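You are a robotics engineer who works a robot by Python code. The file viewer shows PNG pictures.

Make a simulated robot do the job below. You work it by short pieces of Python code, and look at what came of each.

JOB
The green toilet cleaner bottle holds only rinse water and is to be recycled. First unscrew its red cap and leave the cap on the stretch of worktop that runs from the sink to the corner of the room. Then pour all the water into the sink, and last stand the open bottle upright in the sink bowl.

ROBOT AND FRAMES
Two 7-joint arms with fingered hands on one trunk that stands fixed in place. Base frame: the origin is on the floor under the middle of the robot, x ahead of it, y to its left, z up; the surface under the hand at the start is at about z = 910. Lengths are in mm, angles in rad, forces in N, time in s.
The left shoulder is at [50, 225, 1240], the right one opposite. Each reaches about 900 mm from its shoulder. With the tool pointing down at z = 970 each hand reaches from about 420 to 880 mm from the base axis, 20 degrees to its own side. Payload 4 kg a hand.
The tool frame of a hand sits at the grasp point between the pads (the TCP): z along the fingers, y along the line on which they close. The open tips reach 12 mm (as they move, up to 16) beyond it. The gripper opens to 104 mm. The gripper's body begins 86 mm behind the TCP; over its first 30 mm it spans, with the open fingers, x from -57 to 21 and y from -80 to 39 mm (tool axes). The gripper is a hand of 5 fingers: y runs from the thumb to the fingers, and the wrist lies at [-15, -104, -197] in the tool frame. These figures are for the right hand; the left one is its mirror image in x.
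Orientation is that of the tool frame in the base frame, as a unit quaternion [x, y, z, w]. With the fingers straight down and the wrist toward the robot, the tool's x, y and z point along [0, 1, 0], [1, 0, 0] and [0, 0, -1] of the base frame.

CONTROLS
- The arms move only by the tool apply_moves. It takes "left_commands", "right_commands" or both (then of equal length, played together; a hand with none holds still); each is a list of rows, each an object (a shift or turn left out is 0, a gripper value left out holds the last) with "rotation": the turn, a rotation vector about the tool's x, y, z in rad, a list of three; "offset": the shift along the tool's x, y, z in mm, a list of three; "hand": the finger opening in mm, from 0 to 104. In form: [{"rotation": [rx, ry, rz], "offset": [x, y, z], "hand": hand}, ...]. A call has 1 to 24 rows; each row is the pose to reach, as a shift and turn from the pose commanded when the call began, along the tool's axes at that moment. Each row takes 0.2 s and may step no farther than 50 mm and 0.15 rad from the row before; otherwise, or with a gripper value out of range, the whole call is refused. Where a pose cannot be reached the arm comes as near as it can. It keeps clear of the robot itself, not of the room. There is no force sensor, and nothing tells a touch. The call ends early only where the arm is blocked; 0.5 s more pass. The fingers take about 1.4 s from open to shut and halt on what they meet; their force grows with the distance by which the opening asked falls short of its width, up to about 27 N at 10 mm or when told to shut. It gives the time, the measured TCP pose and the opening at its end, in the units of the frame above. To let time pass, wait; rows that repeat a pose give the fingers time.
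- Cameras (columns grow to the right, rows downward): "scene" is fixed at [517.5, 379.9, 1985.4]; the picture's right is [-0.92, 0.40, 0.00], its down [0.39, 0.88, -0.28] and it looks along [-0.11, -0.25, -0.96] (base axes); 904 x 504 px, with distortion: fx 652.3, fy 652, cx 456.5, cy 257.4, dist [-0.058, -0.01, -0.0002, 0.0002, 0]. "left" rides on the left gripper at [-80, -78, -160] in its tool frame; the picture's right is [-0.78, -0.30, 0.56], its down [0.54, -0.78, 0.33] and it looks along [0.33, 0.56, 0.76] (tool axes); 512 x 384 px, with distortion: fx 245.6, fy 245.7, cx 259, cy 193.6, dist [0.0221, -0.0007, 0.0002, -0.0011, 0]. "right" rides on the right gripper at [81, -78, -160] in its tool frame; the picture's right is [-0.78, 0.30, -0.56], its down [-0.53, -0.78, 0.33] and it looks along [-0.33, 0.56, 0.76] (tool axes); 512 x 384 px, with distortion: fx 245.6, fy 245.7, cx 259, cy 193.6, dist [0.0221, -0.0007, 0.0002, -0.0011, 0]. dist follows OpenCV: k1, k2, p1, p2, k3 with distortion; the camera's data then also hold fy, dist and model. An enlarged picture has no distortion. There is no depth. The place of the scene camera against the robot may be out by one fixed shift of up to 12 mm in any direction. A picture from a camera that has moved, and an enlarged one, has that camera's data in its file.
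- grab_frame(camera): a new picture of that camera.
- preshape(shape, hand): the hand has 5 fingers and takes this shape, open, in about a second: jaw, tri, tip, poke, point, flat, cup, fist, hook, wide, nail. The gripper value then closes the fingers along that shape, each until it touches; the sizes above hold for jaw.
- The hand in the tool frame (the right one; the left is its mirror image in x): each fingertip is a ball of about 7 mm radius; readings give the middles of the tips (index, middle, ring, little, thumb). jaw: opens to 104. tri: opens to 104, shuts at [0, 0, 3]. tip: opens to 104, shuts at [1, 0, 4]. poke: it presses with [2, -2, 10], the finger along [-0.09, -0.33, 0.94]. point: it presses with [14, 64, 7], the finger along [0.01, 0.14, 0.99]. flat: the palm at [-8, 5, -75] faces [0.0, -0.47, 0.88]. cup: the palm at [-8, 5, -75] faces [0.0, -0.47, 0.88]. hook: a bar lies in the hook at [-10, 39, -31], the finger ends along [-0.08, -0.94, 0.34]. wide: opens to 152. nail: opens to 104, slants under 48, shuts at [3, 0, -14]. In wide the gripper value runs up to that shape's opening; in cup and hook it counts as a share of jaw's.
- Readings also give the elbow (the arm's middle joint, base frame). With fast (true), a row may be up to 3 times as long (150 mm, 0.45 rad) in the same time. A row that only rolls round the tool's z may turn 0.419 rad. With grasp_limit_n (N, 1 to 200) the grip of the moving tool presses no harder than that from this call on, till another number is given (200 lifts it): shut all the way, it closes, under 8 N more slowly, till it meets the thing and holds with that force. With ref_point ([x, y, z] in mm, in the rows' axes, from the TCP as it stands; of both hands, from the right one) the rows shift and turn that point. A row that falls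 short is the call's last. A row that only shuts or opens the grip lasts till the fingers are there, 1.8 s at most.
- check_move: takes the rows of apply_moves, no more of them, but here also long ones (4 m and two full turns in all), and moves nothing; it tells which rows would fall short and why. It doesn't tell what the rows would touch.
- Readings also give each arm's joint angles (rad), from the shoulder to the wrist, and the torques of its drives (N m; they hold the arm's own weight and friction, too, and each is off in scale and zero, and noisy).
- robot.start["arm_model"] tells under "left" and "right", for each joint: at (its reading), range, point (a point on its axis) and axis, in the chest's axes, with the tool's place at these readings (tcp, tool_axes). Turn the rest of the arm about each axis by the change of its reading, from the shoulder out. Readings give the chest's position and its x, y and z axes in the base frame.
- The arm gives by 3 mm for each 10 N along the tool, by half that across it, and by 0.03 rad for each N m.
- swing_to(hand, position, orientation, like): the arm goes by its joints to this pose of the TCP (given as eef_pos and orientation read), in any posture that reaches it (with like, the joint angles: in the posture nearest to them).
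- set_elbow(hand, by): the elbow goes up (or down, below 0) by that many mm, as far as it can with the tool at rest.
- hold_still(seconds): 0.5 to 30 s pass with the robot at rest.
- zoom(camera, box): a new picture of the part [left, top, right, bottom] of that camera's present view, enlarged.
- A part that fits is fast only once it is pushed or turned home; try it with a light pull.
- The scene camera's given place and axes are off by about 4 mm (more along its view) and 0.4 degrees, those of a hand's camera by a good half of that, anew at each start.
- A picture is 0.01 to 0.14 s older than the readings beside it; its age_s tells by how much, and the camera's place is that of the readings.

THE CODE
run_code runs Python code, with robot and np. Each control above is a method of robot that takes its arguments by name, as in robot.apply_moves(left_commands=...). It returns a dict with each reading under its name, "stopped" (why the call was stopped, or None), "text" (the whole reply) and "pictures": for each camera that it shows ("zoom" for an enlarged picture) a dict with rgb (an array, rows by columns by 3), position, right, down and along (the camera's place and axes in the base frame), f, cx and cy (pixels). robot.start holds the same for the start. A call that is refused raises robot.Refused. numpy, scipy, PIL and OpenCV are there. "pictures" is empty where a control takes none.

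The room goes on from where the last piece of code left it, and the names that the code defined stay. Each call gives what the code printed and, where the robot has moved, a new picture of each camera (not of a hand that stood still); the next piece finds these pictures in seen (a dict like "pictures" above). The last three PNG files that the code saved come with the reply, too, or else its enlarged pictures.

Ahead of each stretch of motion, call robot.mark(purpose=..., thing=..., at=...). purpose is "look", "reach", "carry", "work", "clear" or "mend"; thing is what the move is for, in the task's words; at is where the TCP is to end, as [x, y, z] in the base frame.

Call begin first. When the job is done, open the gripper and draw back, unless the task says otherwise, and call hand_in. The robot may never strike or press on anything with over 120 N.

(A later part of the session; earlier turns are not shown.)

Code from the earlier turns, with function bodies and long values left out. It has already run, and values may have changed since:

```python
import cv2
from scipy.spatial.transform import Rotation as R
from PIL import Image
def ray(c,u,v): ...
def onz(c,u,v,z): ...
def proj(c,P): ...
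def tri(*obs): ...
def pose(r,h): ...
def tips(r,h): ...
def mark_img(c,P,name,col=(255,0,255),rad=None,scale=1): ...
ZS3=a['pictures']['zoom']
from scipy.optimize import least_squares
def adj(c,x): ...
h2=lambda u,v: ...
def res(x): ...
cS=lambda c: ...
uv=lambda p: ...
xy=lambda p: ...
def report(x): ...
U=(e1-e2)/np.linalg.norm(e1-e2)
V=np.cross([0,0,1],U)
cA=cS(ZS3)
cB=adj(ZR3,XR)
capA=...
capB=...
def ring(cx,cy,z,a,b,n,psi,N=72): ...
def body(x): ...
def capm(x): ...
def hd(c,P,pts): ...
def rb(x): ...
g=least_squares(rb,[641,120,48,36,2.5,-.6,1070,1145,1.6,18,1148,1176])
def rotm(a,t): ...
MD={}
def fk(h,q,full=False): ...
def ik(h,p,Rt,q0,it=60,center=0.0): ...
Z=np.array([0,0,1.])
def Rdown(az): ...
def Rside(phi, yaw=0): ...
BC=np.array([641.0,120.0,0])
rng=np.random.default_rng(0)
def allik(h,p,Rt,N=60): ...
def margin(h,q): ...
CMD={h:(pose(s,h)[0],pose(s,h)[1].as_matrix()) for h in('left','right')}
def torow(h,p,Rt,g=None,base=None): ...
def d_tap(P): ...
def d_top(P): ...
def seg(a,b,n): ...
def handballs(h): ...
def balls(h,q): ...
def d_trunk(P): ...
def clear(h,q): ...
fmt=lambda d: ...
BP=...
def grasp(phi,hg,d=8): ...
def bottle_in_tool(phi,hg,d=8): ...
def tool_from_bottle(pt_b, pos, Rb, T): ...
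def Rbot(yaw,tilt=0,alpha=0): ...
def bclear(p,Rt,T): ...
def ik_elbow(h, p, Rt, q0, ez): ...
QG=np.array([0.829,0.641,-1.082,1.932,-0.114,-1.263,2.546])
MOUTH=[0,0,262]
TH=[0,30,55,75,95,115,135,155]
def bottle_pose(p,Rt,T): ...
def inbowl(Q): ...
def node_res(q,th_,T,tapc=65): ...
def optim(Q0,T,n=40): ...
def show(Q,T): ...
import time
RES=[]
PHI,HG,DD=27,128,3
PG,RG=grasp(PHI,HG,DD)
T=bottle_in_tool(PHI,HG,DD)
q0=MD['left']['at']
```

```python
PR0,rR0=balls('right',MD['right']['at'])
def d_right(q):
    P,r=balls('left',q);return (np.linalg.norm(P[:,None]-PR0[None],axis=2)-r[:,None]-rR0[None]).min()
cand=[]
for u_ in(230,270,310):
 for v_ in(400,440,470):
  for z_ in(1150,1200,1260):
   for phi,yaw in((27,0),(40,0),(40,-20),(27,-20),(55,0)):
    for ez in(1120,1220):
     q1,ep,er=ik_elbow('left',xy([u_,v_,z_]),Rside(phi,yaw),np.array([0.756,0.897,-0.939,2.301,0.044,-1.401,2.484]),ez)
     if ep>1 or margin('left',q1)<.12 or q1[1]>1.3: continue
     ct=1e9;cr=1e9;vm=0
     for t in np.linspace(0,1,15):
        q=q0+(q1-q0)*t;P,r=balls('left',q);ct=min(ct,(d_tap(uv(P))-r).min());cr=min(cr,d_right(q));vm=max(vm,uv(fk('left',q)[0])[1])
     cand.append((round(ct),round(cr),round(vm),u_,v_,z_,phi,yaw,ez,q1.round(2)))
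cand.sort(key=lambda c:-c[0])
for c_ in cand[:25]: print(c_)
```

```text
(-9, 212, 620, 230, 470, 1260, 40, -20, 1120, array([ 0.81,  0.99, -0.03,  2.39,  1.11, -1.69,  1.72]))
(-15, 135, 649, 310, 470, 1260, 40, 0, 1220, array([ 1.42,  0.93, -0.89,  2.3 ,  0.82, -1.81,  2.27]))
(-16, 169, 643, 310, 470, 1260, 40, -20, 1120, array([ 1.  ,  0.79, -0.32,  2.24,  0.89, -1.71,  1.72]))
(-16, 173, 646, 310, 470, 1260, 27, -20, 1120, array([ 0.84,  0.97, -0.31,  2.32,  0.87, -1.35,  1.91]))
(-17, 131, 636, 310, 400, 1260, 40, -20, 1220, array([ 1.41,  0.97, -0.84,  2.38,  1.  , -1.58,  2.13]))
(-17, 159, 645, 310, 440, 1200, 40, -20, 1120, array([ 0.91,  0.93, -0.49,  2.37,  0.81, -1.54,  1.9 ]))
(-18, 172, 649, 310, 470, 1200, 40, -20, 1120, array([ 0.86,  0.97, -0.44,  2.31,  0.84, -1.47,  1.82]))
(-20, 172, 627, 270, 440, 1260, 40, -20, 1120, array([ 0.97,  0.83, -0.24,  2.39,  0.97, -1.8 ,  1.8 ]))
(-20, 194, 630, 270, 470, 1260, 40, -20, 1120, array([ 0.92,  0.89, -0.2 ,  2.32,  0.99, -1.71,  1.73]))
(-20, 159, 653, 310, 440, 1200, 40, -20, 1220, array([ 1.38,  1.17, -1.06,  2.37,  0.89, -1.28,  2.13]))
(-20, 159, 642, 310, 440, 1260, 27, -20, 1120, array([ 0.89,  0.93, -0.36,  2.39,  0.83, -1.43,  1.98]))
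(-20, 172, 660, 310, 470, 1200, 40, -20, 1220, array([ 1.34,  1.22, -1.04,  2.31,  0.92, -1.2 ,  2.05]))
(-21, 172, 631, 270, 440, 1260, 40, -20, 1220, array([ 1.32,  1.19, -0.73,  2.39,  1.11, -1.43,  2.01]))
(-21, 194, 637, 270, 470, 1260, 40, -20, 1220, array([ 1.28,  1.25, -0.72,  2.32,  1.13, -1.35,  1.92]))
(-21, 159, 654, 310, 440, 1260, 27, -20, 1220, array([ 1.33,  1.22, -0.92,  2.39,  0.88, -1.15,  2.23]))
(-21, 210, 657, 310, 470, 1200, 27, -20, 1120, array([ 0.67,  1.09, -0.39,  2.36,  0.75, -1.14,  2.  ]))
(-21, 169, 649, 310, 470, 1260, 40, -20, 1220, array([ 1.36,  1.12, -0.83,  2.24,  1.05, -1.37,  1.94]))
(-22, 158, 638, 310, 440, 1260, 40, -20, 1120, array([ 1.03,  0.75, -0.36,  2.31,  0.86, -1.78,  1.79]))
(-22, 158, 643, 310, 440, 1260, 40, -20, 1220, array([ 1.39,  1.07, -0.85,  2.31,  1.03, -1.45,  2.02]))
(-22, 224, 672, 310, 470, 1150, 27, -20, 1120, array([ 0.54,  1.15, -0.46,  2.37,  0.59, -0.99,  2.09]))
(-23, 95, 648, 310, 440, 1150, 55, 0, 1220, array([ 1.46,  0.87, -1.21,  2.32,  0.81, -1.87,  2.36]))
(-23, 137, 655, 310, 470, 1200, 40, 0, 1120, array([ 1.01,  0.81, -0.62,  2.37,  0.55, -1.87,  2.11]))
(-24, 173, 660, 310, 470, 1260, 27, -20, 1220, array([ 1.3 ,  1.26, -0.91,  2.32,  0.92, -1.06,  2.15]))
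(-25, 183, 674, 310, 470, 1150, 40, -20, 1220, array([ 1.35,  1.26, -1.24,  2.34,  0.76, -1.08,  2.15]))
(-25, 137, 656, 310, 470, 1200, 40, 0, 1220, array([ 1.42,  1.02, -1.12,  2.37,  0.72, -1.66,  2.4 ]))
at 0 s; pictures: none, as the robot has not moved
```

```python
PPRE=PG-U*105+Z*45
QPRE,ep,er=ik_elbow('left',PPRE,RG,QG,1080);print(QPRE)
def legs(qm,qa=q0,qb=None,n=12):
    qb=QPRE if qb is None else qb
    return [qa+(qm-qa)*t for t in np.linspace(0,1,n+1)]+[qm+(qb-qm)*t for t in np.linspace(0,1,n+1)[1:]]
def rr(qm):
    Qs=legs(qm);F=[fk('left',q) for q in Qs];Ps=np.array([f_[0] for f_ in F]);r=[]
    for q in Qs:
        P,rad=balls('left',q)
        r+=[max(0,90-(d_tap(uv(P))-rad).min())/3,max(0,80-d_right(q))/3,max(0,90-(d_trunk(P)-rad)[:26].min())/5]
    rot=[np.linalg.norm(R.from_matrix(F[i+1][1]@F[i][1].T).as_rotvec()) for i in range(len(F)-1)]
    return np.r_[r,np.diff(Ps,axis=0).ravel()/15,np.array(rot)*12,np.maximum(0,.15-np.minimum(qm-MD['left']['rng'][:,0],MD['left']['rng'][:,1]-qm))*100,(qm-(q0+QPRE)/2)*1.5]
best=None
for k in range(4):
    o=least_squares(rr,(q0+QPRE)/2+np.array([.3,0,0,.3,0,0,0])+rng.normal(0,.15,7),max_nfev=40)
    print(o.cost,o.x)
    if best is None or o.cost<best.cost: best=o
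QM=best.x
for q in legs(QM,n=6):
    p,Rt,pts,_=fk('left',q,True);print(q.round(2),uv(p).round(),'z',uv(Rt[:,2]).round(2),'el',uv(pts[3]).round(),fmt(clear('left',q)),int(d_right(q)))
```

```text
[ 0.74   0.908 -0.927  2.314  0.043 -1.4    2.483]
43.584361229490476 [ 1.303  1.609 -0.308  2.366  1.559 -1.406  1.396]
43.58469914141454 [ 1.301  1.608 -0.306  2.366  1.558 -1.407  1.397]
43.58750304872955 [ 1.3    1.607 -0.305  2.366  1.553 -1.408  1.395]
43.58425445970732 [ 1.303  1.61  -0.309  2.366  1.56  -1.405  1.396]
[ 0.38  2.14  0.25  1.72  1.84 -1.57  0.67] [  21.  613. 1395.] z [ 0.  0. -1.] el [-303.  420. 1425.] {'tap': 115, 'hand_top': 202, 'arm_top': 277, 'trunk': 264} 289
[ 0.53  2.05  0.16  1.83  1.79 -1.54  0.79] [  20.  605. 1377.] z [ 0.12 -0.   -0.99] el [-324.  426. 1391.] {'tap': 104, 'hand_top': 210, 'arm_top': 277, 'trunk': 277} 295
[ 0.69  1.96  0.06  1.93  1.75 -1.52  0.91] [  30.  592. 1362.] z [ 0.23 -0.   -0.97] el [-335.  435. 1356.] {'tap': 95, 'hand_top': 224, 'arm_top': 277, 'trunk': 288} 292
[ 0.84  1.87 -0.03  2.04  1.7  -1.49  1.03] [  49.  573. 1351.] z [ 0.34 -0.01 -0.94] el [-336.  447. 1324.] {'tap': 88, 'hand_top': 243, 'arm_top': 277, 'trunk': 291} 281
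[ 0.99  1.78 -0.12  2.15  1.65 -1.46  1.15] [  74.  546. 1346.] z [ 0.45 -0.01 -0.9 ] el [-330.  462. 1296.] {'tap': 93, 'hand_top': 268, 'arm_top': 277, 'trunk': 263} 263
[ 1.15  1.7  -0.22  2.26  1.61 -1.43  1.27] [ 102.  512. 1346.] z [ 0.54 -0.03 -0.84] el [-315.  479. 1274.] {'tap': 116, 'hand_top': 301, 'arm_top': 277, 'trunk': 230} 240
[ 1.3   1.61 -0.31  2.37  1.56 -1.4   1.4 ] [ 127.  470. 1351.] z [ 0.62 -0.05 -0.78] el [-295.  496. 1260.] {'tap': 149, 'hand_top': 342, 'arm_top': 275, 'trunk': 192} 218
[ 1.21  1.49 -0.41  2.36  1.31 -1.4   1.58] [ 174.  504. 1314.] z [ 0.66 -0.05 -0.75] el [-261.  518. 1245.] {'tap': 112, 'hand_top': 309, 'arm_top': 272, 'trunk': 206} 208
[ 1.12  1.38 -0.51  2.35  1.05 -1.4   1.76] [ 219.  527. 1270.] z [ 0.7  -0.03 -0.72] el [-226.  535. 1222.] {'tap': 89, 'hand_top': 290, 'arm_top': 249, 'trunk': 219} 216
[ 1.02  1.26 -0.62  2.34  0.8  -1.4   1.94] [ 260.  535. 1221.] z [ 0.74 -0.01 -0.68] el [-193.  544. 1192.] {'tap': 89, 'hand_top': 285, 'arm_top': 220, 'trunk': 229} 209
[ 0.93  1.14 -0.72  2.33  0.55 -1.4   2.12] [ 297.  529. 1171.] z [ 0.78  0.   -0.62] el [-162.  545. 1158.] {'tap': 108, 'hand_top': 232, 'arm_top': 185, 'trunk': 230} 189
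[ 0.83  1.03 -0.82  2.32  0.3  -1.4   2.3 ] [ 327.  507. 1124.] z [ 0.84  0.01 -0.55] el [-135.  538. 1120.] {'tap': 118, 'hand_top': 177, 'arm_top': 148, 'trunk': 218} 185
[ 0.74  0.91 -0.93  2.31  0.04 -1.4   2.48] [ 350.  470. 1083.] z [ 0.89  0.   -0.45] el [-113.  523. 1080.] {'tap': 128, 'hand_top': 127, 'arm_top': 112, 'trunk': 195} 196
at 0 s; pictures: none, as the robot has not moved
```

```python
def quat(Rt): return [float(x) for x in R.from_matrix(Rt).as_quat()]
LAST={}
def rep(r,hs=('left','right')):
    LAST['r']=r
    print('t',r.get('time_s'),'stopped',r.get('stopped'))
    for h in hs:
        if h+'_eef_pos' not in r: continue
        p,q_=pose(r,h);e=p-CMD[h][0];er=R.from_matrix(q_.as_matrix()@CMD[h][1].T).as_rotvec()
        print(h,'pos',p,'uv',uv(p).round(1),'err',e.round(1),er.round(3),'grip',r[h+'_grip_width'],'q',r[h+'_joint angles'],'elbow uv',uv(r[h+'_elbow']).round(),'tau',r[h+'_joint torques'])
def swing(h,p,Rt,like):
    r=robot.swing_to(hand=h,position=[float(x) for x in p],orientation=quat(Rt),like=[float(x) for x in like])
    CMD[h]=(np.array(p,float),Rt.copy());rep(r,(h,));return r
robot.mark(purpose='reach',thing='green toilet cleaner bottle',at=[float(x) for x in PG])
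pm,Rm_=fk('left',QM)
r=swing('left',pm,Rm_,QM)
qn=np.array(r['left_joint angles'])
cl=[clear('left',qn+(QPRE-qn)*t) for t in np.linspace(0,1,21)]
worst={k:min(c_[k] for c_ in cl) for k in cl[0]};print(fmt(worst))
if not r['stopped'] and worst['tap']>65:
    r=swing('left',PPRE,RG,QPRE)
```

```text
t 1.8 stopped None
left pos [ 376.1  309.1 1351.2] uv [ 126.2  470.2 1351.2] err [-0.6  1.1  0.5] [ 0.    -0.     0.005] grip 103.7 q [0.848, 2.272, -0.194, 2.37, 1.857, -0.712, 1.297] elbow uv [-374.  342. 1400.] tau [-0.76, 7.56, 5.07, -7.0, -0.21, 0.81, -0.01]
{'tap': 27, 'hand_top': 127, 'arm_top': 112, 'trunk': 191}
at 2 s; pictures: scene, left
```

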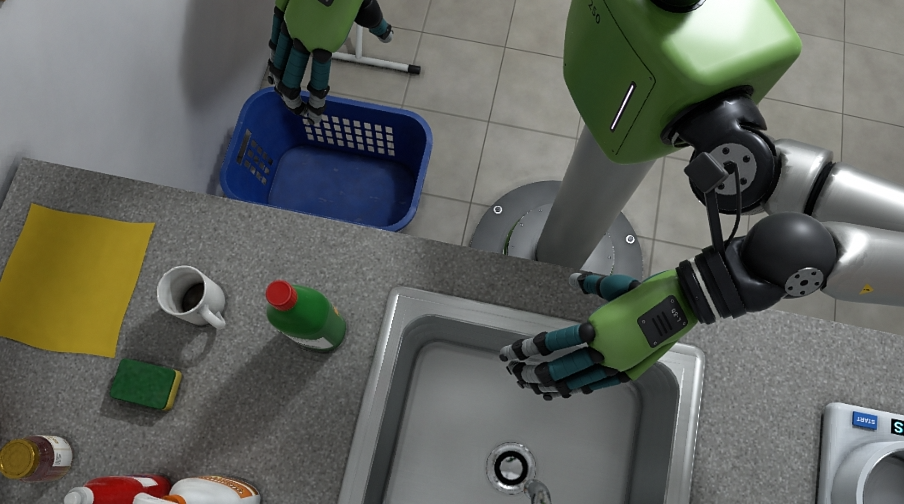

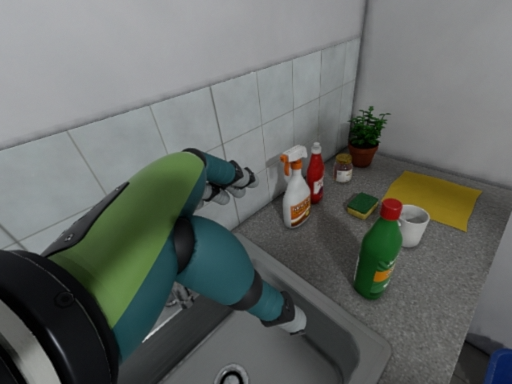

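```python
SC1=seen['scene'];LC1=seen['left']
def chk(left=None,right=None,**kw):
    k={}
    if left: k['left_commands']=[torow('left',*x) for x in left]
    if right: k['right_commands']=[torow('right',*x) for x in right]
    r=robot.check_move(**k,**kw);print(' | '.join(l for l in r['text'].split('\n') if 'fingertips' not in l));return r
chk(left=[(xy([260,460,1220]),Rside(38)),(PPRE,RG),(PG,RG)])
chk(left=[(xy([260,460,1220]),Rside(30,-25)),(PPRE,Rside(27,-10)),(PG,RG)])
chk(left=[(xy([260,460,1260]),Rside(20,0)),(PPRE,RG),(PG,RG)])
# null-space family here
def family(h,p,Rt,q,step=.1,n=60):
    out=[q.copy()]
    for sg in(1,-1):
        qq=q.copy();prev=None
        for k in range(n):
            pp,RR,pts,axs=fk(h,qq,True);J=np.vstack([np.cross(axs,pp-pts).T/300,axs.T]);nn=np.linalg.svd(J)[2][-1]
            if prev is None:
                gz=(np.cross(axs[:3],pts[3]-pts[:3])[:,2])@nn[:3];nn*=np.sign(gz)*sg
            elif nn@prev<0: nn=-nn
            prev=nn;q2,ep,er=ik(h,p,Rt,qq+nn*step)
            if ep>1 or margin(h,q2)<.03: break
            qq=q2
            out.append(qq) if sg>0 else out.insert(0,qq)
    return out
for q in family('left',*CMD['left'],qn,.2): print(q.round(2),uv(fk('left',q,True)[2][3]).round())
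print()
for qe in family('left',PPRE,RG,QPRE,.2):
    cl=[clear('left',qn+(qe-qn)*t) for t in np.linspace(0,1,21)]
    print(qe.round(2),uv(fk('left',qe,True)[2][3]).round(),fmt({k:min(c_[k] for c_ in cl) for k in cl[0]}))
a=robot.zoom(camera='scene',box=[754,384,904,504]);ZS5=a['pictures']['zoom']
a=robot.zoom(camera='left',box=[335,190,435,305]);ZL5=a['pictures']['zoom']
Image.fromarray(ZS5['rgb']).save('a.png')
mark_img(ZL5,np.vstack([body(g.x)[:144],capm(g.x)]),'b.png',scale=2)
```

```text
left hand would fall short: row 1, 2, 3 (row 1: joint 4 at its end (1 is at the shoulder); short by 74.0 mm and 0.244 rad; another posture of the arm reaches the last pose)
every row is in reach
left hand would fall short: row 1, 2, 3 (row 1: joint 4 at its end (1 is at the shoulder); short by 90.0 mm and 0.436 rad; another posture of the arm reaches the last pose)
[ 2.93  1.58 -1.92  2.37  1.55 -1.45  1.4 ] [-286.  503. 1253.]
[ 2.79  1.58 -1.77  2.37  1.55 -1.45  1.4 ] [-286.  502. 1253.]
[ 2.65  1.58 -1.63  2.37  1.55 -1.44  1.4 ] [-287.  502. 1253.]
[ 2.5   1.58 -1.49  2.37  1.55 -1.44  1.4 ] [-287.  502. 1254.]
[ 2.36  1.58 -1.35  2.37  1.55 -1.44  1.4 ] [-288.  502. 1254.]
[ 2.22  1.58 -1.21  2.37  1.55 -1.44  1.4 ] [-288.  501. 1254.]
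[ 2.08  1.58 -1.07  2.37  1.55 -1.44  1.4 ] [-288.  501. 1255.]
[ 1.94  1.59 -0.93  2.37  1.55 -1.43  1.4 ] [-289.  501. 1255.]
[ 1.79  1.59 -0.79  2.37  1.55 -1.43  1.4 ] [-290.  500. 1256.]
[ 1.65  1.59 -0.65  2.37  1.55 -1.43  1.4 ] [-290.  499. 1256.]
[ 1.51  1.59 -0.51  2.37  1.55 -1.42  1.4 ] [-292.  498. 1257.]
[ 1.37  1.6  -0.37  2.37  1.56 -1.41  1.4 ] [-294.  497. 1259.]
[ 1.22  1.62 -0.24  2.37  1.56 -1.39  1.4 ] [-298.  493. 1263.]
[ 1.1   1.67 -0.14  2.37  1.58 -1.34  1.4 ] [-309.  485. 1272.]
[ 1.02  1.77 -0.11  2.37  1.62 -1.23  1.39] [-328.  464. 1292.]
[ 0.97  1.9  -0.12  2.37  1.67 -1.1   1.38] [-348.  437. 1319.]
[ 0.92  2.02 -0.14  2.37  1.72 -0.97  1.36] [-362.  406. 1347.]
[ 0.89  2.15 -0.17  2.37  1.79 -0.84  1.33] [-370.  375. 1374.]
[ 0.85  2.27 -0.19  2.37  1.86 -0.71  1.3 ] [-373.  342. 1402.]
[ 0.82  2.38 -0.22  2.37  1.95 -0.6   1.22] [-370.  315. 1425.]
[ 0.78  2.47 -0.25  2.37  2.06 -0.51  1.14] [-363.  288. 1446.]

[ 0.2  -0.25  0.04  2.31 -0.18 -1.29  1.12] [ 32. 193. 912.] {'tap': 121, 'hand_top': 127, 'arm_top': -57, 'trunk': -17}
[ 0.2  -0.13 -0.02  2.31 -0.17 -1.31  1.25] [  9. 228. 904.] {'tap': 121, 'hand_top': 127, 'arm_top': -62, 'trunk': 8}
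[ 0.21  0.   -0.09  2.31 -0.15 -1.33  1.39] [-14. 265. 902.] {'tap': 121, 'hand_top': 127, 'arm_top': -65, 'trunk': 39}
[ 0.23  0.13 -0.16  2.31 -0.14 -1.35  1.53] [-35. 302. 906.] {'tap': 113, 'hand_top': 127, 'arm_top': -66, 'trunk': 70}
[ 0.25  0.25 -0.22  2.31 -0.11 -1.37  1.66] [-54. 339. 915.] {'tap': 103, 'hand_top': 127, 'arm_top': -56, 'trunk': 100}
[ 0.28  0.37 -0.3   2.31 -0.09 -1.38  1.79] [-71. 375. 930.] {'tap': 92, 'hand_top': 127, 'arm_top': -41, 'trunk': 130}
[ 0.33  0.49 -0.38  2.31 -0.07 -1.39  1.92] [-85. 409. 950.] {'tap': 80, 'hand_top': 127, 'arm_top': -21, 'trunk': 158}
[ 0.39  0.6  -0.47  2.31 -0.04 -1.4   2.05] [-96. 440. 974.] {'tap': 68, 'hand_top': 127, 'arm_top': 11, 'trunk': 175}
[ 0.46  0.69 -0.57  2.31 -0.02 -1.4   2.17] [-104.  467. 1000.] {'tap': 56, 'hand_top': 127, 'arm_top': 39, 'trunk': 183}
[ 0.54  0.78 -0.68  2.31  0.   -1.4   2.28] [-109.  490. 1027.] {'tap': 45, 'hand_top': 127, 'arm_top': 61, 'trunk': 190}
[ 0.64  0.85 -0.8   2.31  0.02 -1.4   2.39] [-112.  508. 1054.] {'tap': 36, 'hand_top': 127, 'arm_top': 86, 'trunk': 191}
[ 0.74  0.91 -0.93  2.31  0.04 -1.4   2.48] [-113.  523. 1080.] {'tap': 27, 'hand_top': 127, 'arm_top': 112, 'trunk': 191}
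[ 0.85  0.95 -1.06  2.31  0.06 -1.4   2.57] [-112.  535. 1105.] {'tap': 19, 'hand_top': 127, 'arm_top': 136, 'trunk': 191}
[ 0.97  0.98 -1.19  2.31  0.07 -1.39  2.65] [-110.  544. 1128.] {'tap': 12, 'hand_top': 127, 'arm_top': 159, 'trunk': 191}
[ 1.09  1.01 -1.33  2.31  0.09 -1.38  2.72] [-107.  551. 1150.] {'tap': 5, 'hand_top': 127, 'arm_top': 182, 'trunk': 191}
[ 1.22  1.02 -1.47  2.31  0.1  -1.38  2.79] [-103.  556. 1172.] {'tap': 0, 'hand_top': 127, 'arm_top': 201, 'trunk': 191}
[ 1.34  1.02 -1.61  2.31  0.11 -1.37  2.86] [ -99.  560. 1194.] {'tap': -1, 'hand_top': 127, 'arm_top': 201, 'trunk': 191}
[ 1.47  1.01 -1.75  2.31  0.12 -1.36  2.93] [ -93.  562. 1215.] {'tap': -3, 'hand_top': 127, 'arm_top': 201, 'trunk': 191}
at 2 s; pictures: scene, a.png, b.png
```

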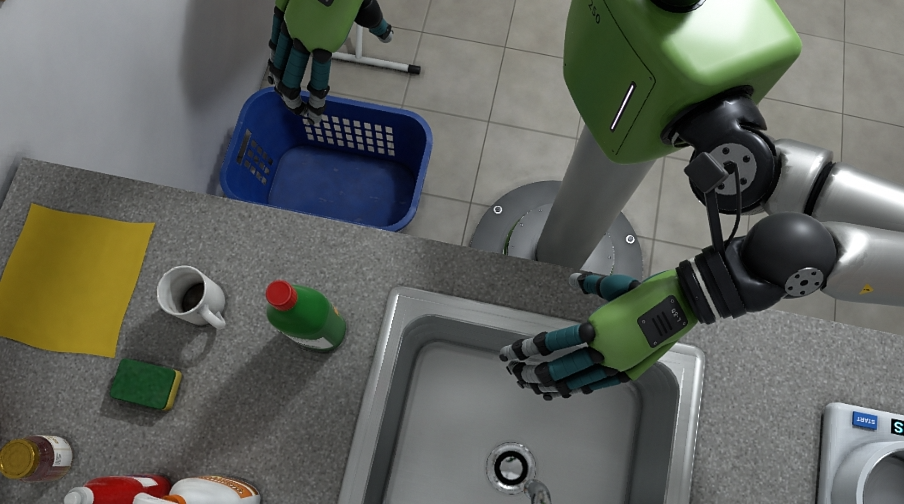

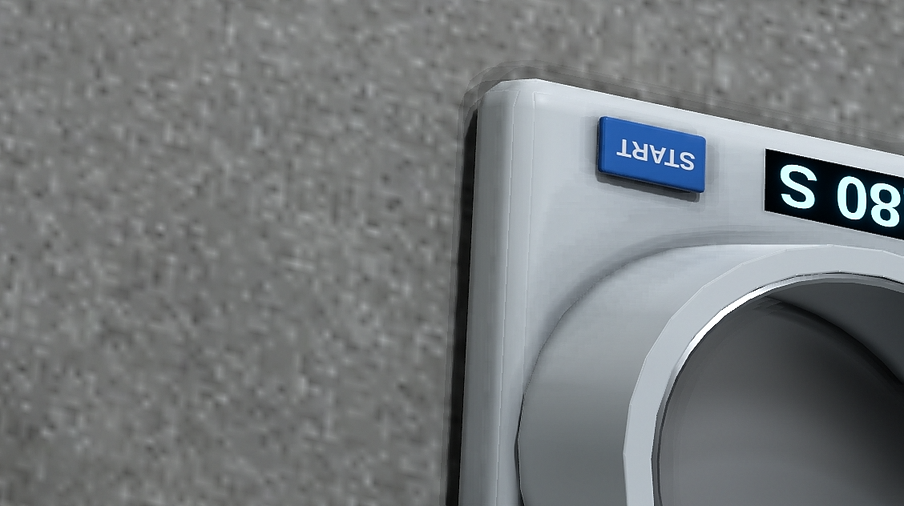

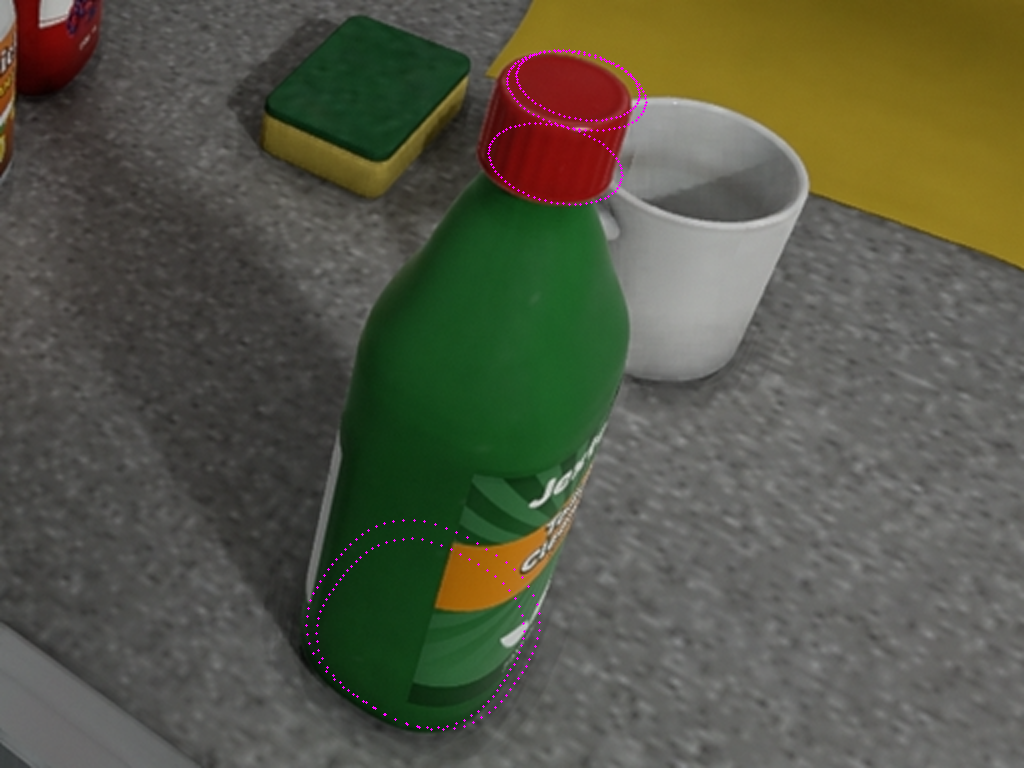

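```python
from scipy.interpolate import CubicSpline,PchipInterpolator
def spline_path(way,mm=40,rad=.13,ease=(.6,.45),n=None):
    """way: list of (p,R); returns poses after the first, evenly paced with soft ends"""
    P=np.array([w[0] for w in way]);R0_=way[0][1]
    RV=np.array([R.from_matrix(w[1]@R0_.T).as_rotvec() for w in way])
    d=[max(np.linalg.norm(P[i+1]-P[i])/mm,np.linalg.norm(R.from_matrix(way[i+1][1]@way[i][1].T).as_rotvec())/rad,1e-3) for i in range(len(way)-1)]
    t=np.r_[0,np.cumsum(d)]
    sp=PchipInterpolator(t,uv(P));sr=PchipInterpolator(t,uv(RV))
    fn=lambda x:(xy(sp(x)),R.from_rotvec(xy(sr(x))).as_matrix()@R0_)
    return pace(fn,0,t[-1],mm,rad,ease,n)
def pace(fn,a,b,mm=40,rad=.13,ease=(.6,.45),n=None):
    xs=np.linspace(a,b,400);F=[fn(x) for x in xs]
    ds=[max(np.linalg.norm(F[i+1][0]-F[i][0])/mm,np.linalg.norm(R.from_matrix(F[i+1][1]@F[i][1].T).as_rotvec())/rad,1e-9) for i in range(len(F)-1)]
    S=np.r_[0,np.cumsum(ds)]
    def wts(N):
        w=np.ones(N);w[0]=ease[0];w[-1]=min(w[-1],ease[1])
        if N>3: w[-2]=(1+ease[1])/2
        return w
    N=n or 1
    while not n and wts(N).sum()<S[-1]: N+=1
    w=wts(N);return [fn(x) for x in np.interp(np.cumsum(w)/w.sum()*S[-1],S,xs)]
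def sim(h,q,path,T=None,verbose=True):
    worst={}
    for w in path:
        q,ep,er=ik(h,w[0],w[1],q)
        c=clear(h,q)
        if T is not None: c.update(bclear(w[0],w[1],T))
        for k,v in c.items(): worst[k]=min(worst.get(k,1e9),v)
        if verbose: print(q.round(2),round(ep),uv(w[0]).round(),'el',uv(fk(h,q,True)[2][3]).round(),list(fmt(c).values()))
    print('worst',fmt(worst));return q
def go(left=None,right=None,**kw):
    k={}
    if left: k['left_commands']=[torow('left',*x) for x in left]
    if right: k['right_commands']=[torow('right',*x) for x in right]
    r=robot.apply_moves(**k,**kw)
    if left: CMD['left']=(np.array(left[-1][0],float),left[-1][1].copy())
    if right: CMD['right']=(np.array(right[-1][0],float),right[-1][1].copy())
    rep(r,[h for h,x in(('left',left),('right',right)) if x])
    extra=[l for l in r['text'].split('\n') if not l.startswith(('left_','right_','time_s','chest'))]
    if extra: print('TEXT:',extra)
    return r
print('appliance',uv(onz(cS(ZS5),470,200,912)),uv(onz(cS(ZS5),520,400,950)),uv(onz(cS(ZS5),627,450,1050)))
PPRE=PG-U*85+Z*30
path=spline_path([CMD['left'],(xy([255,465,1225]),Rside(32,-20)),(xy([325,470,1110]),Rside(27,-7)),(PPRE,RG)],mm=42)
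print(len(path));chk(left=path+[(PG,RG)]);qq=sim('left',qn,path)
```

```text
appliance [-388.751  468.083  912.   ] [-390.609  543.804  950.   ] [-371.197  558.959 1050.   ]
11
every row is in reach
[ 0.79  2.26 -0.19  2.37  1.83 -0.66  1.37] 0 [ 142.  469. 1339.] el [-364.  352. 1408.] [142, 340, 277, 198]
[ 0.68  2.25 -0.19  2.39  1.76 -0.56  1.54] 0 [ 167.  467. 1319.] el [-348.  367. 1421.] [131, 339, 277, 200]
[ 0.53  2.26 -0.18  2.4   1.59 -0.44  1.8 ] 0 [ 193.  466. 1294.] el [-325.  380. 1439.] [120, 340, 277, 202]
[ 0.35  2.2  -0.12  2.42  1.23 -0.41  2.21] 0 [ 221.  465. 1266.] el [-298.  414. 1438.] [116, 332, 277, 206]
[ 0.14  2.01  0.04  2.44  0.93 -0.57  2.46] 0 [ 247.  465. 1235.] el [-275.  469. 1391.] [115, 294, 277, 209]
[-0.21  1.93  0.28  2.46  0.63 -0.71  2.67] 0 [ 271.  466. 1202.] el [-243.  504. 1360.] [121, 257, 277, 206]
[-0.55  1.97  0.46  2.45  0.36 -0.84  2.93] 0 [ 290.  467. 1167.] el [-202.  524. 1355.] [131, 218, 277, 201]
[-1.    1.98  0.81  2.43  0.23 -1.03  2.98] 0 [ 310.  469. 1131.] el [-164.  548. 1311.] [143, 179, 250, 198]
[-1.13  2.1   0.92  2.37  0.15 -1.18  2.98] 39 [ 334.  470. 1100.] el [-116.  555. 1310.] [127, 189, 242, 204]
[-1.13  2.22  0.95  2.31  0.14 -1.31  2.98] 78 [ 356.  470. 1080.] el [ -77.  552. 1325.] [118, 214, 247, 210]
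[-1.13  2.29  0.96  2.28  0.16 -1.38  2.98] 101 [ 370.  470. 1068.] el [ -54.  548. 1333.] [116, 227, 252, 213]
worst {'tap': 115, 'hand_top': 179, 'arm_top': 242, 'trunk': 198}
at 2 s; pictures: scene
```

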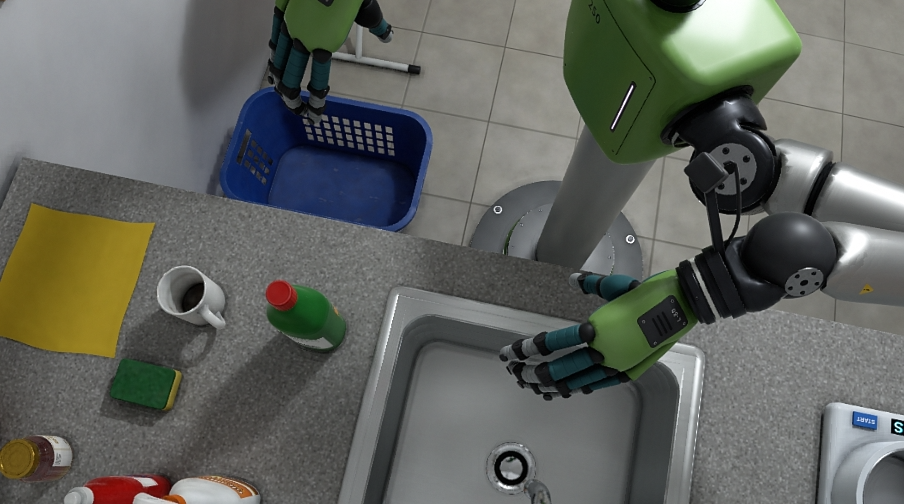

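```python
path=spline_path([CMD['left'],(xy([255,465,1225]),Rside(32,-20)),(xy([330,470,1108]),Rside(27,-6))],mm=42)
r=chk(left=path+[(PPRE,RG),(PG,RG)])
if 'every row' in r['text']:
    r=go(left=path)
    qn=np.array(r['left_joint angles']);print(fmt(clear('left',qn)))
```

```text
every row is in reach
t 5.1 stopped None
left pos [ 540.7  189.9 1107.1] uv [ 329.4  468.9 1107.1] err [-1.1 -0.6 -0.9] [-0.001  0.001 -0.   ] grip 103.7 q [0.552, 0.927, -0.621, 2.379, 0.187, -1.302, 2.271] elbow uv [-143.  507. 1063.] tau [10.79, 7.5, 5.88, 2.63, -0.63, 0.49, 0.01]
TEXT: ["left joints allow a turn about the tool's z of: [6.109, -1.222]"]
{'tap': 143, 'hand_top': 153, 'arm_top': 89, 'trunk': 195}
at 5 s; pictures: scene, left
```

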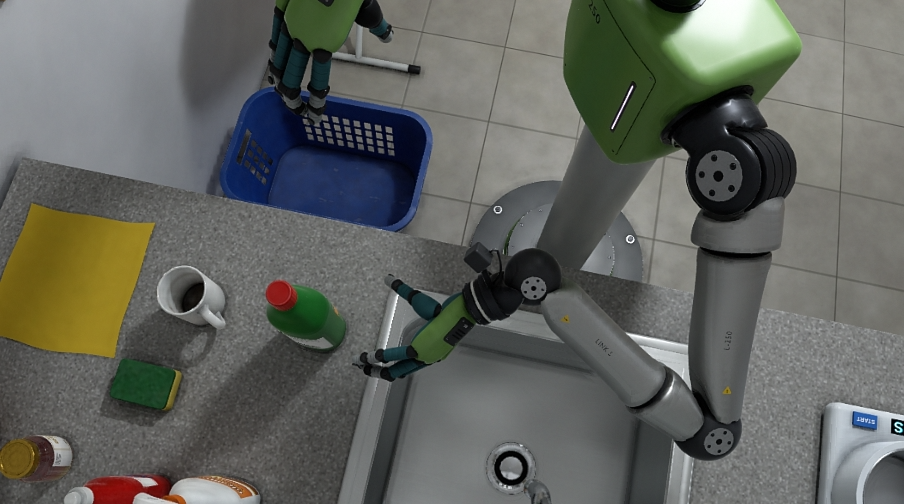

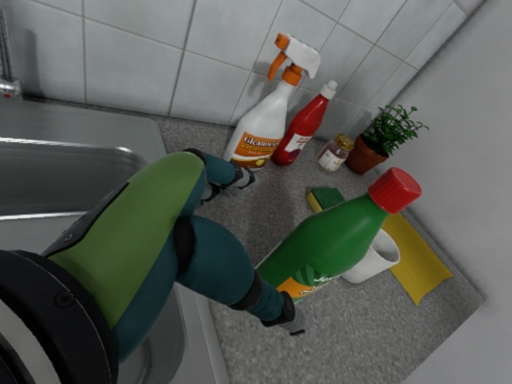

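```python
LC2=seen['left'];SC2=seen['scene']
a=robot.zoom(camera='left',box=[240,155,440,315]);ZL6=a['pictures']['zoom']
mark_img(ZL6,np.vstack([body(g.x),capm(g.x)])[::2],'b.png',scale=2)
a=robot.zoom(camera='scene',box=[335,235,565,395]);ZS6=a['pictures']['zoom']
mark_img(cS(ZS6),tips(LAST['r'],'left'),'a.png',rad=7)
def red_contour(c,box=None):
    im=c['rgb'].astype(float);m=((im[...,0]>2.2*im[...,1]+8)&(im[...,0]>2.0*im[...,2])).astype(np.uint8)
    m=cv2.morphologyEx(m,cv2.MORPH_CLOSE,np.ones((5,5),np.uint8))
    if box is not None:
        mm_=np.zeros_like(m);mm_[box[1]:box[3],box[0]:box[2]]=1;m*=mm_
    cs,_=cv2.findContours(m,cv2.RETR_EXTERNAL,cv2.CHAIN_APPROX_NONE);cc=max(cs,key=cv2.contourArea)
    return cc[:,0].astype(float)
def capring(x): return np.vstack([ring(x[0],x[1],x[2]-x[4],x[3],x[3],2,0),ring(x[0],x[1],x[2]-1.5,x[3],x[3],2,0),ring(x[0],x[1],x[2],x[3]-1.5,x[3]-1.5,2,0)])
a=robot.zoom(camera='left',box=[352,158,438,222]);ZL7=a['pictures']['zoom']
k7=red_contour(ZL7);k5=red_contour(ZL5,(220,10,340,120))
def rcap(x): return np.r_[hd(ZL7,capring(x),k7[::8])*1.5,hd(ZL5,capring(x),k5[::5])*.4,hd(cA,capring(x),capA)*.6,hd(cB,capring(x),capB)*.6]
o=least_squares(rcap,[641,120,1176,17.3,29.5]);print(o.x,uv(o.x[:3]),np.sqrt(np.mean(o.fun**2)))
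o2=least_squares(lambda x:hd(ZL7,capring([*x,17.3,29.5]),k7[::8]),[641,120,1176]);print(o2.x,uv(o2.x))
mark_img(ZL7,capring(o.x),'c.png')
```

```text
[ 641.094  121.989 1175.694   17.111   27.705] [ 450.608  472.055 1175.694] 0.5926168094886922
[ 648.508  119.434 1173.655] [ 458.125  474.288 1173.655]
at 5 s; pictures: b.png, a.png, c.png
```

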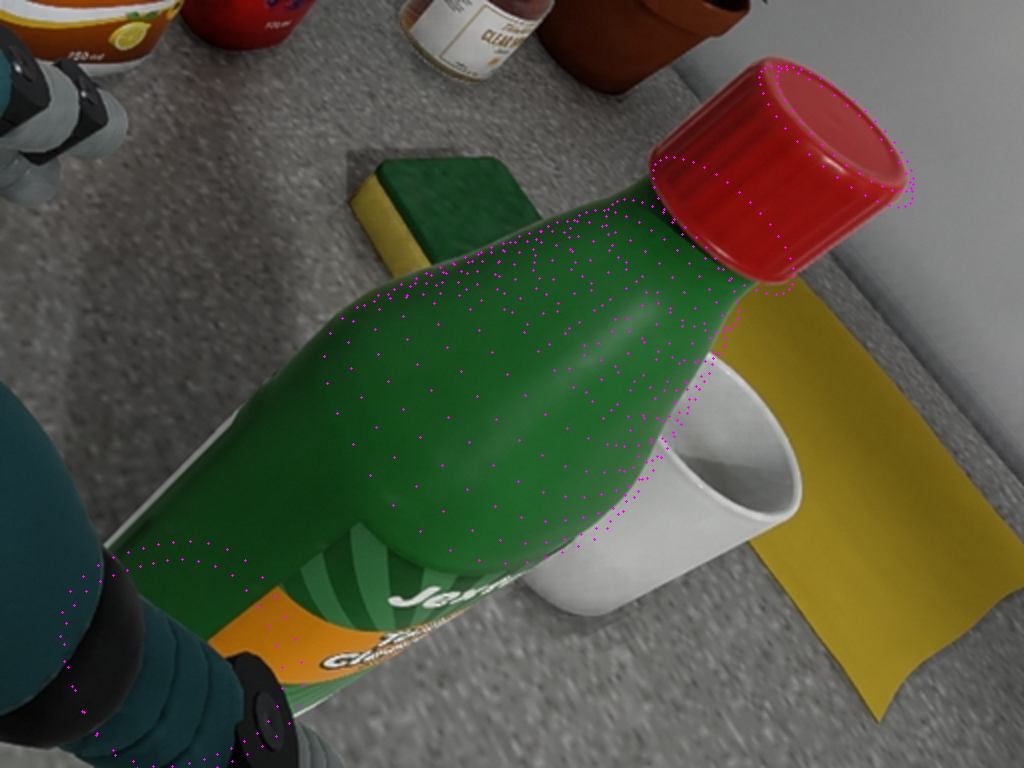

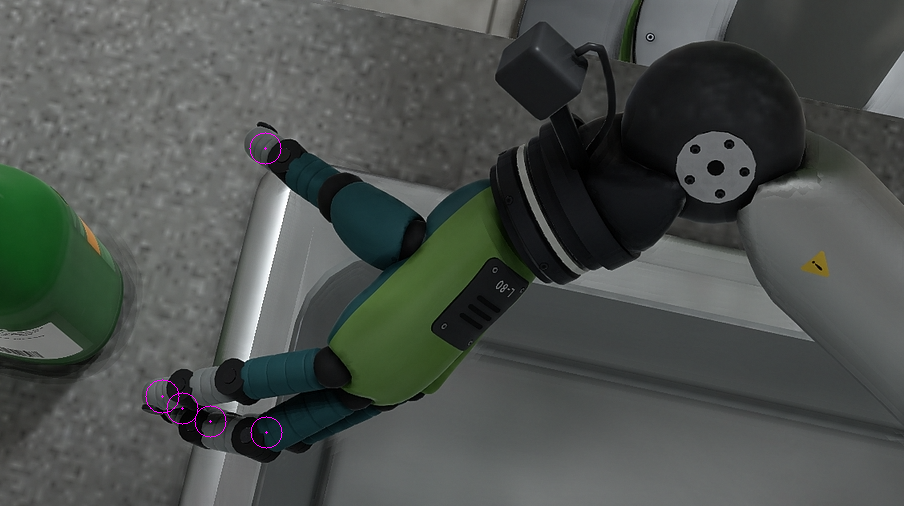

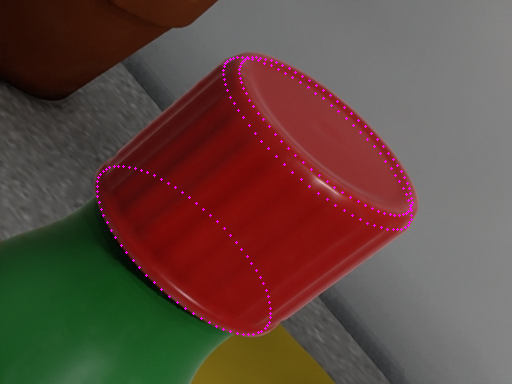

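```python
pL,qL=pose(LAST['r'],'left');RL=qL.as_matrix()
def to_tool_plane(c,u,v,xp,p,Rt):
    o,d=ray(c,u,v);o=Rt.T@(o-p);d=Rt.T@d;return o+d*(xp-o[0])/d[0]
for n,pts_,xp in(('thumb axis',[(262,146),(290,157),(335,192),(410,238)],0),('thumb inner',[(255,162),(282,174),(322,207),(335,235),(360,257),(385,268),(400,265)],0),('web',[(385,275),(355,300),(332,325)],-10),('index axis',[(160,396),(182,382),(232,374),(335,367)],-6),('index inner',[(158,381),(205,367),(245,358),(315,350)],-6)):
    print(n,[to_tool_plane(cS(ZS6),u,v,xp,pL,RL)[1:].round() for u,v in pts_])
print(LAST['r']['left_fingertips'])
# thumb in the hand camera
a=robot.zoom(camera='left',box=[130,140,330,350]);ZL8=a['pictures']['zoom']
for n,(su,sv),(lu,lv) in(('thumb ip',(290,157),(287,308)),('thumb mp',(335,192),(249,293)),('thumb base',(410,238),(186,245))):
    p,e=tri((cS(ZS6),su,sv),(LC2,lu,lv));print(n,RL.T@(p-pL),e)
import matplotlib
```

```text
thumb axis [array([-59.,   4.]), array([-57., -13.]), array([-45., -41.]), array([-33., -85.])]
thumb inner [array([-51.,   4.]), array([-48., -12.]), array([-38., -37.]), array([-27., -49.]), array([-20., -64.]), array([-18., -78.]), array([-20., -84.])]
web [array([-13., -85.]), array([ -0., -75.]), array([ 12., -69.])]
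index axis [array([58.,  5.]), array([50., -4.]), array([ 41., -27.]), array([ 28., -74.])]
index inner [array([52.,  8.]), array([ 42., -12.]), array([ 34., -30.]), array([ 23., -62.])]
[[-6.2, 58.0, 3.5], [11.0, 59.2, 4.3], [27.8, 59.8, 0.0], [42.8, 56.2, -19.7], [0.4, -58.7, 2.2]]
thumb ip [ -9.4 -54.  -19.6] [0.2, 0.2]
thumb mp [ -3.641 -43.827 -44.483] [0.8, 0.8]
thumb base [-13.474 -29.263 -94.069] [0.7, 0.7]
Traceback (most recent call last):
  File "code24", line 12, in <module>
    import matplotlib
ModuleNotFoundError: No module named 'matplotlib'
at 5 s; pictures: 036_zoom.png
```

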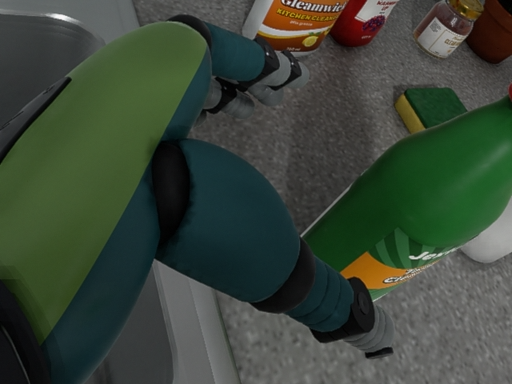

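```python
BC=np.array([641.1,121.5,0])
PHI,HG,DD=26,128,-2
PG,RG=grasp(PHI,HG,DD);PG=PG+V*2
path=spline_path([CMD['left'],(PG-U*68+Z*27,Rside(PHI,-1)),(PG-U*30+Z*8,RG),(PG,RG)],mm=28,ease=(.7,.4))
print([uv(w[0]).round() for w in path])
r=chk(left=path)
if 'every row' in r['text']:
    r=go(left=path+[(PG,RG,0)])
    print(r['left_fingertips'])
    a=robot.zoom(camera='scene',box=[245,245,425,375]);ZS7=a['pictures']['zoom']
```

```text
[array([ 342.,  471., 1096.]), array([ 360.,  473., 1080.]), array([ 380.,  474., 1066.]), array([ 401.,  474., 1054.]), array([ 423.,  474., 1045.]), array([ 439.,  474., 1040.]), array([ 449.,  474., 1038.])]
every row is in reach
t 8.8 stopped None
left pos [ 639.7  125.2 1038.1] uv [ 447.6  473.9 1038.1] err [-0.9  0.9  0.1] [ 0.007  0.001 -0.003] grip 63.2 q [0.637, 0.553, -0.808, 1.972, -0.134, -1.262, 2.293] elbow uv [ -33.  466. 1004.] tau [13.83, 4.33, 6.05, 4.17, -0.82, 0.41, 0.15]
TEXT: ["left joints allow a turn about the tool's z of: [1.396, -1.745]"]
[[-5.8, 37.0, 4.3], [11.2, 38.7, 4.0], [26.5, 37.1, -0.2], [41.5, 37.0, -11.8], [-1.3, -39.4, 2.9]]
at 9 s; pictures: scene, left, 039_zoom.png
```

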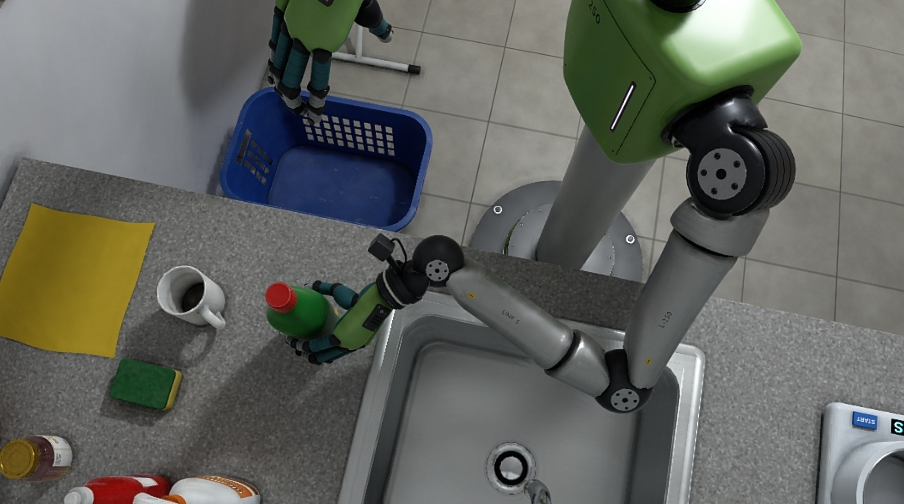

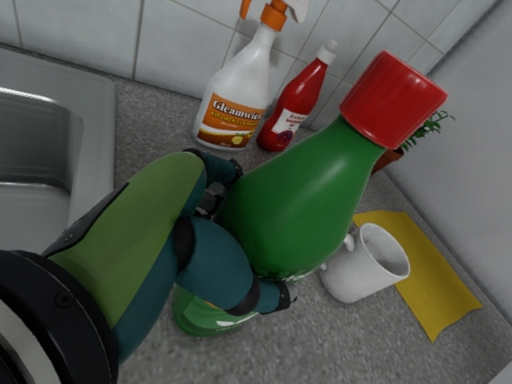

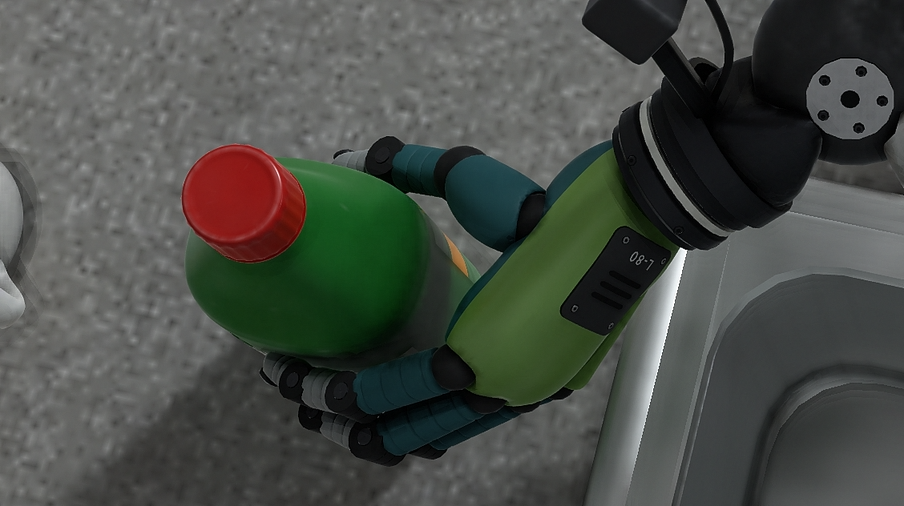

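```python
r4=LAST['r'];q4=np.array(r4['left_joint angles']);LC3=seen['left'];SC3=seen['scene']
q=qn.copy()
for w in path:
    q,ep,er=ik('left',w[0],w[1],q)
print('minnorm',q,uv(fk('left',q,True)[2][3]),'actual',q4,fk('left',q4)[0]-CMD['left'][0])
m=MD['left'];mid=m['rng'].mean(1);half=np.diff(m['rng'],axis=1)[:,0]/2
for nm,qq in(('pre',qn),('grasp',q4)):
    p_,R_=fk('left',qq)
    for q in family('left',p_,R_,qq,.15,6):
        x=(q-mid)/half
        print(nm,q.round(2),uv(fk('left',q,True)[2][3]).round(),'c2 %.3f c4 %.3f c6 %.3f c8 %.3f'%((x**2).sum(),(x**4).sum(),(x**6).sum(),(x**8).sum()),'*' if np.allclose(q,qq) else '')
a=robot.zoom(camera='left',box=[325,40,465,160]);ZL9=a['pictures']['zoom']
k9=red_contour(ZL9,(40,0,512,384));k7s=red_contour(ZS7)
cS7=cS(ZS7)
o=least_squares(lambda x:np.r_[hd(ZL9,capring(x),k9[::8]),hd(cS7,capring(x),k7s[::5])],[641,120,1176,17.3,29.5]);print(o.x,uv(o.x[:3]),np.sqrt(np.mean(o.fun**2)))
k0=red_contour(ZS3);o0=least_squares(lambda x:hd(cA,capring([x[0],x[1],1175.7,17.2,28]),k0[::5]),[641,120]);o1=least_squares(lambda x:hd(cS7,capring([x[0],x[1],1175.7,17.2,28]),k7s[::5]),[641,120]);print('scene before/after',o0.x,o1.x)
mark_img(ZL9,capring(o.x),'a.png',scale=2)
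```

```text
minnorm [ 0.638  0.552 -0.811  1.971 -0.139 -1.263  2.302] [ -32.651  463.841 1002.82 ] actual [ 0.637  0.553 -0.808  1.972 -0.134 -1.262  2.293] [-0.364  0.119 -0.623]
pre [ 0.29  0.45 -0.2   2.38  0.13 -1.39  1.72] [-88. 397. 942.] c2 1.882 c4 1.011 c6 0.655 c8 0.465 
pre [ 0.31  0.54 -0.25  2.38  0.14 -1.38  1.82] [-102.  421.  958.] c2 1.861 c4 1.013 c6 0.659 c8 0.467 
pre [ 0.34  0.63 -0.31  2.38  0.16 -1.36  1.92] [-114.  443.  977.] c2 1.849 c4 1.025 c6 0.669 c8 0.472 
pre [ 0.38  0.72 -0.38  2.38  0.17 -1.35  2.01] [-125.  463.  997.] c2 1.847 c4 1.046 c6 0.685 c8 0.482 
pre [ 0.43  0.79 -0.45  2.38  0.18 -1.33  2.1 ] [-133.  481. 1019.] c2 1.853 c4 1.073 c6 0.707 c8 0.495 
pre [ 0.49  0.86 -0.53  2.38  0.18 -1.32  2.19] [-139.  496. 1040.] c2 1.869 c4 1.105 c6 0.733 c8 0.514 
pre [ 0.55  0.93 -0.62  2.38  0.19 -1.3   2.27] [-144.  509. 1062.] c2 1.892 c4 1.141 c6 0.765 c8 0.538 *
pre [ 0.63  0.98 -0.71  2.38  0.19 -1.29  2.34] [-147.  520. 1082.] c2 1.922 c4 1.180 c6 0.800 c8 0.567 
pre [ 0.7   1.03 -0.81  2.38  0.19 -1.28  2.41] [-149.  529. 1101.] c2 1.960 c4 1.222 c6 0.838 c8 0.600 
pre [ 0.79  1.06 -0.91  2.38  0.19 -1.26  2.47] [-150.  536. 1119.] c2 2.004 c4 1.265 c6 0.879 c8 0.636 
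pre [ 0.88  1.09 -1.01  2.38  0.2  -1.25  2.53] [-150.  541. 1136.] c2 2.055 c4 1.312 c6 0.922 c8 0.676 
pre [ 0.97  1.11 -1.12  2.38  0.2  -1.24  2.58] [-150.  546. 1151.] c2 2.113 c4 1.361 c6 0.968 c8 0.719 
pre [ 1.06  1.13 -1.22  2.38  0.19 -1.24  2.63] [-149.  550. 1165.] c2 2.178 c4 1.414 c6 1.018 c8 0.767 
grasp [ 0.35  0.14 -0.34  1.97 -0.26 -1.16  1.74] [ -2. 325. 920.] c2 1.493 c4 0.497 c6 0.175 c8 0.063 
grasp [ 0.39  0.22 -0.41  1.97 -0.24 -1.18  1.84] [-10. 352. 929.] c2 1.477 c4 0.482 c6 0.166 c8 0.058 
grasp [ 0.42  0.29 -0.48  1.97 -0.22 -1.2   1.94] [-18. 378. 939.] c2 1.470 c4 0.486 c6 0.173 c8 0.063 
grasp [ 0.47  0.37 -0.56  1.97 -0.2  -1.22  2.03] [-24. 402. 953.] c2 1.474 c4 0.504 c6 0.190 c8 0.075 
grasp [ 0.52  0.43 -0.64  1.97 -0.18 -1.24  2.12] [-28. 424. 968.] c2 1.487 c4 0.534 c6 0.218 c8 0.094 
grasp [ 0.58  0.5  -0.72  1.97 -0.16 -1.25  2.21] [-31. 445. 985.] c2 1.510 c4 0.575 c6 0.253 c8 0.119 
grasp [ 0.64  0.55 -0.81  1.97 -0.13 -1.26  2.29] [ -33.  464. 1003.] c2 1.542 c4 0.624 c6 0.295 c8 0.151 *
grasp [ 0.7   0.6  -0.9   1.97 -0.11 -1.27  2.37] [ -34.  480. 1021.] c2 1.583 c4 0.680 c6 0.345 c8 0.190 
grasp [ 0.78  0.64 -0.99  1.97 -0.09 -1.28  2.45] [ -33.  495. 1041.] c2 1.633 c4 0.742 c6 0.401 c8 0.237 
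grasp [ 0.85  0.68 -1.09  1.97 -0.07 -1.28  2.53] [ -32.  507. 1060.] c2 1.692 c4 0.810 c6 0.465 c8 0.293 
grasp [ 0.93  0.71 -1.19  1.97 -0.04 -1.29  2.6 ] [ -29.  518. 1080.] c2 1.759 c4 0.885 c6 0.536 c8 0.360 
grasp [ 1.01  0.73 -1.29  1.97 -0.02 -1.29  2.67] [ -26.  527. 1099.] c2 1.835 c4 0.967 c6 0.617 c8 0.439 
grasp [ 1.09  0.74 -1.39  1.97 -0.   -1.29  2.74] [ -22.  534. 1119.] c2 1.919 c4 1.057 c6 0.709 c8 0.532 
[ 641.692  123.94  1174.665   17.166   28.72 ] [ 449.959  473.99  1174.665] 1.5460229316026266
scene before/after [640.592 120.057] [641.903 122.421]
at 9 s; pictures: a.png
```

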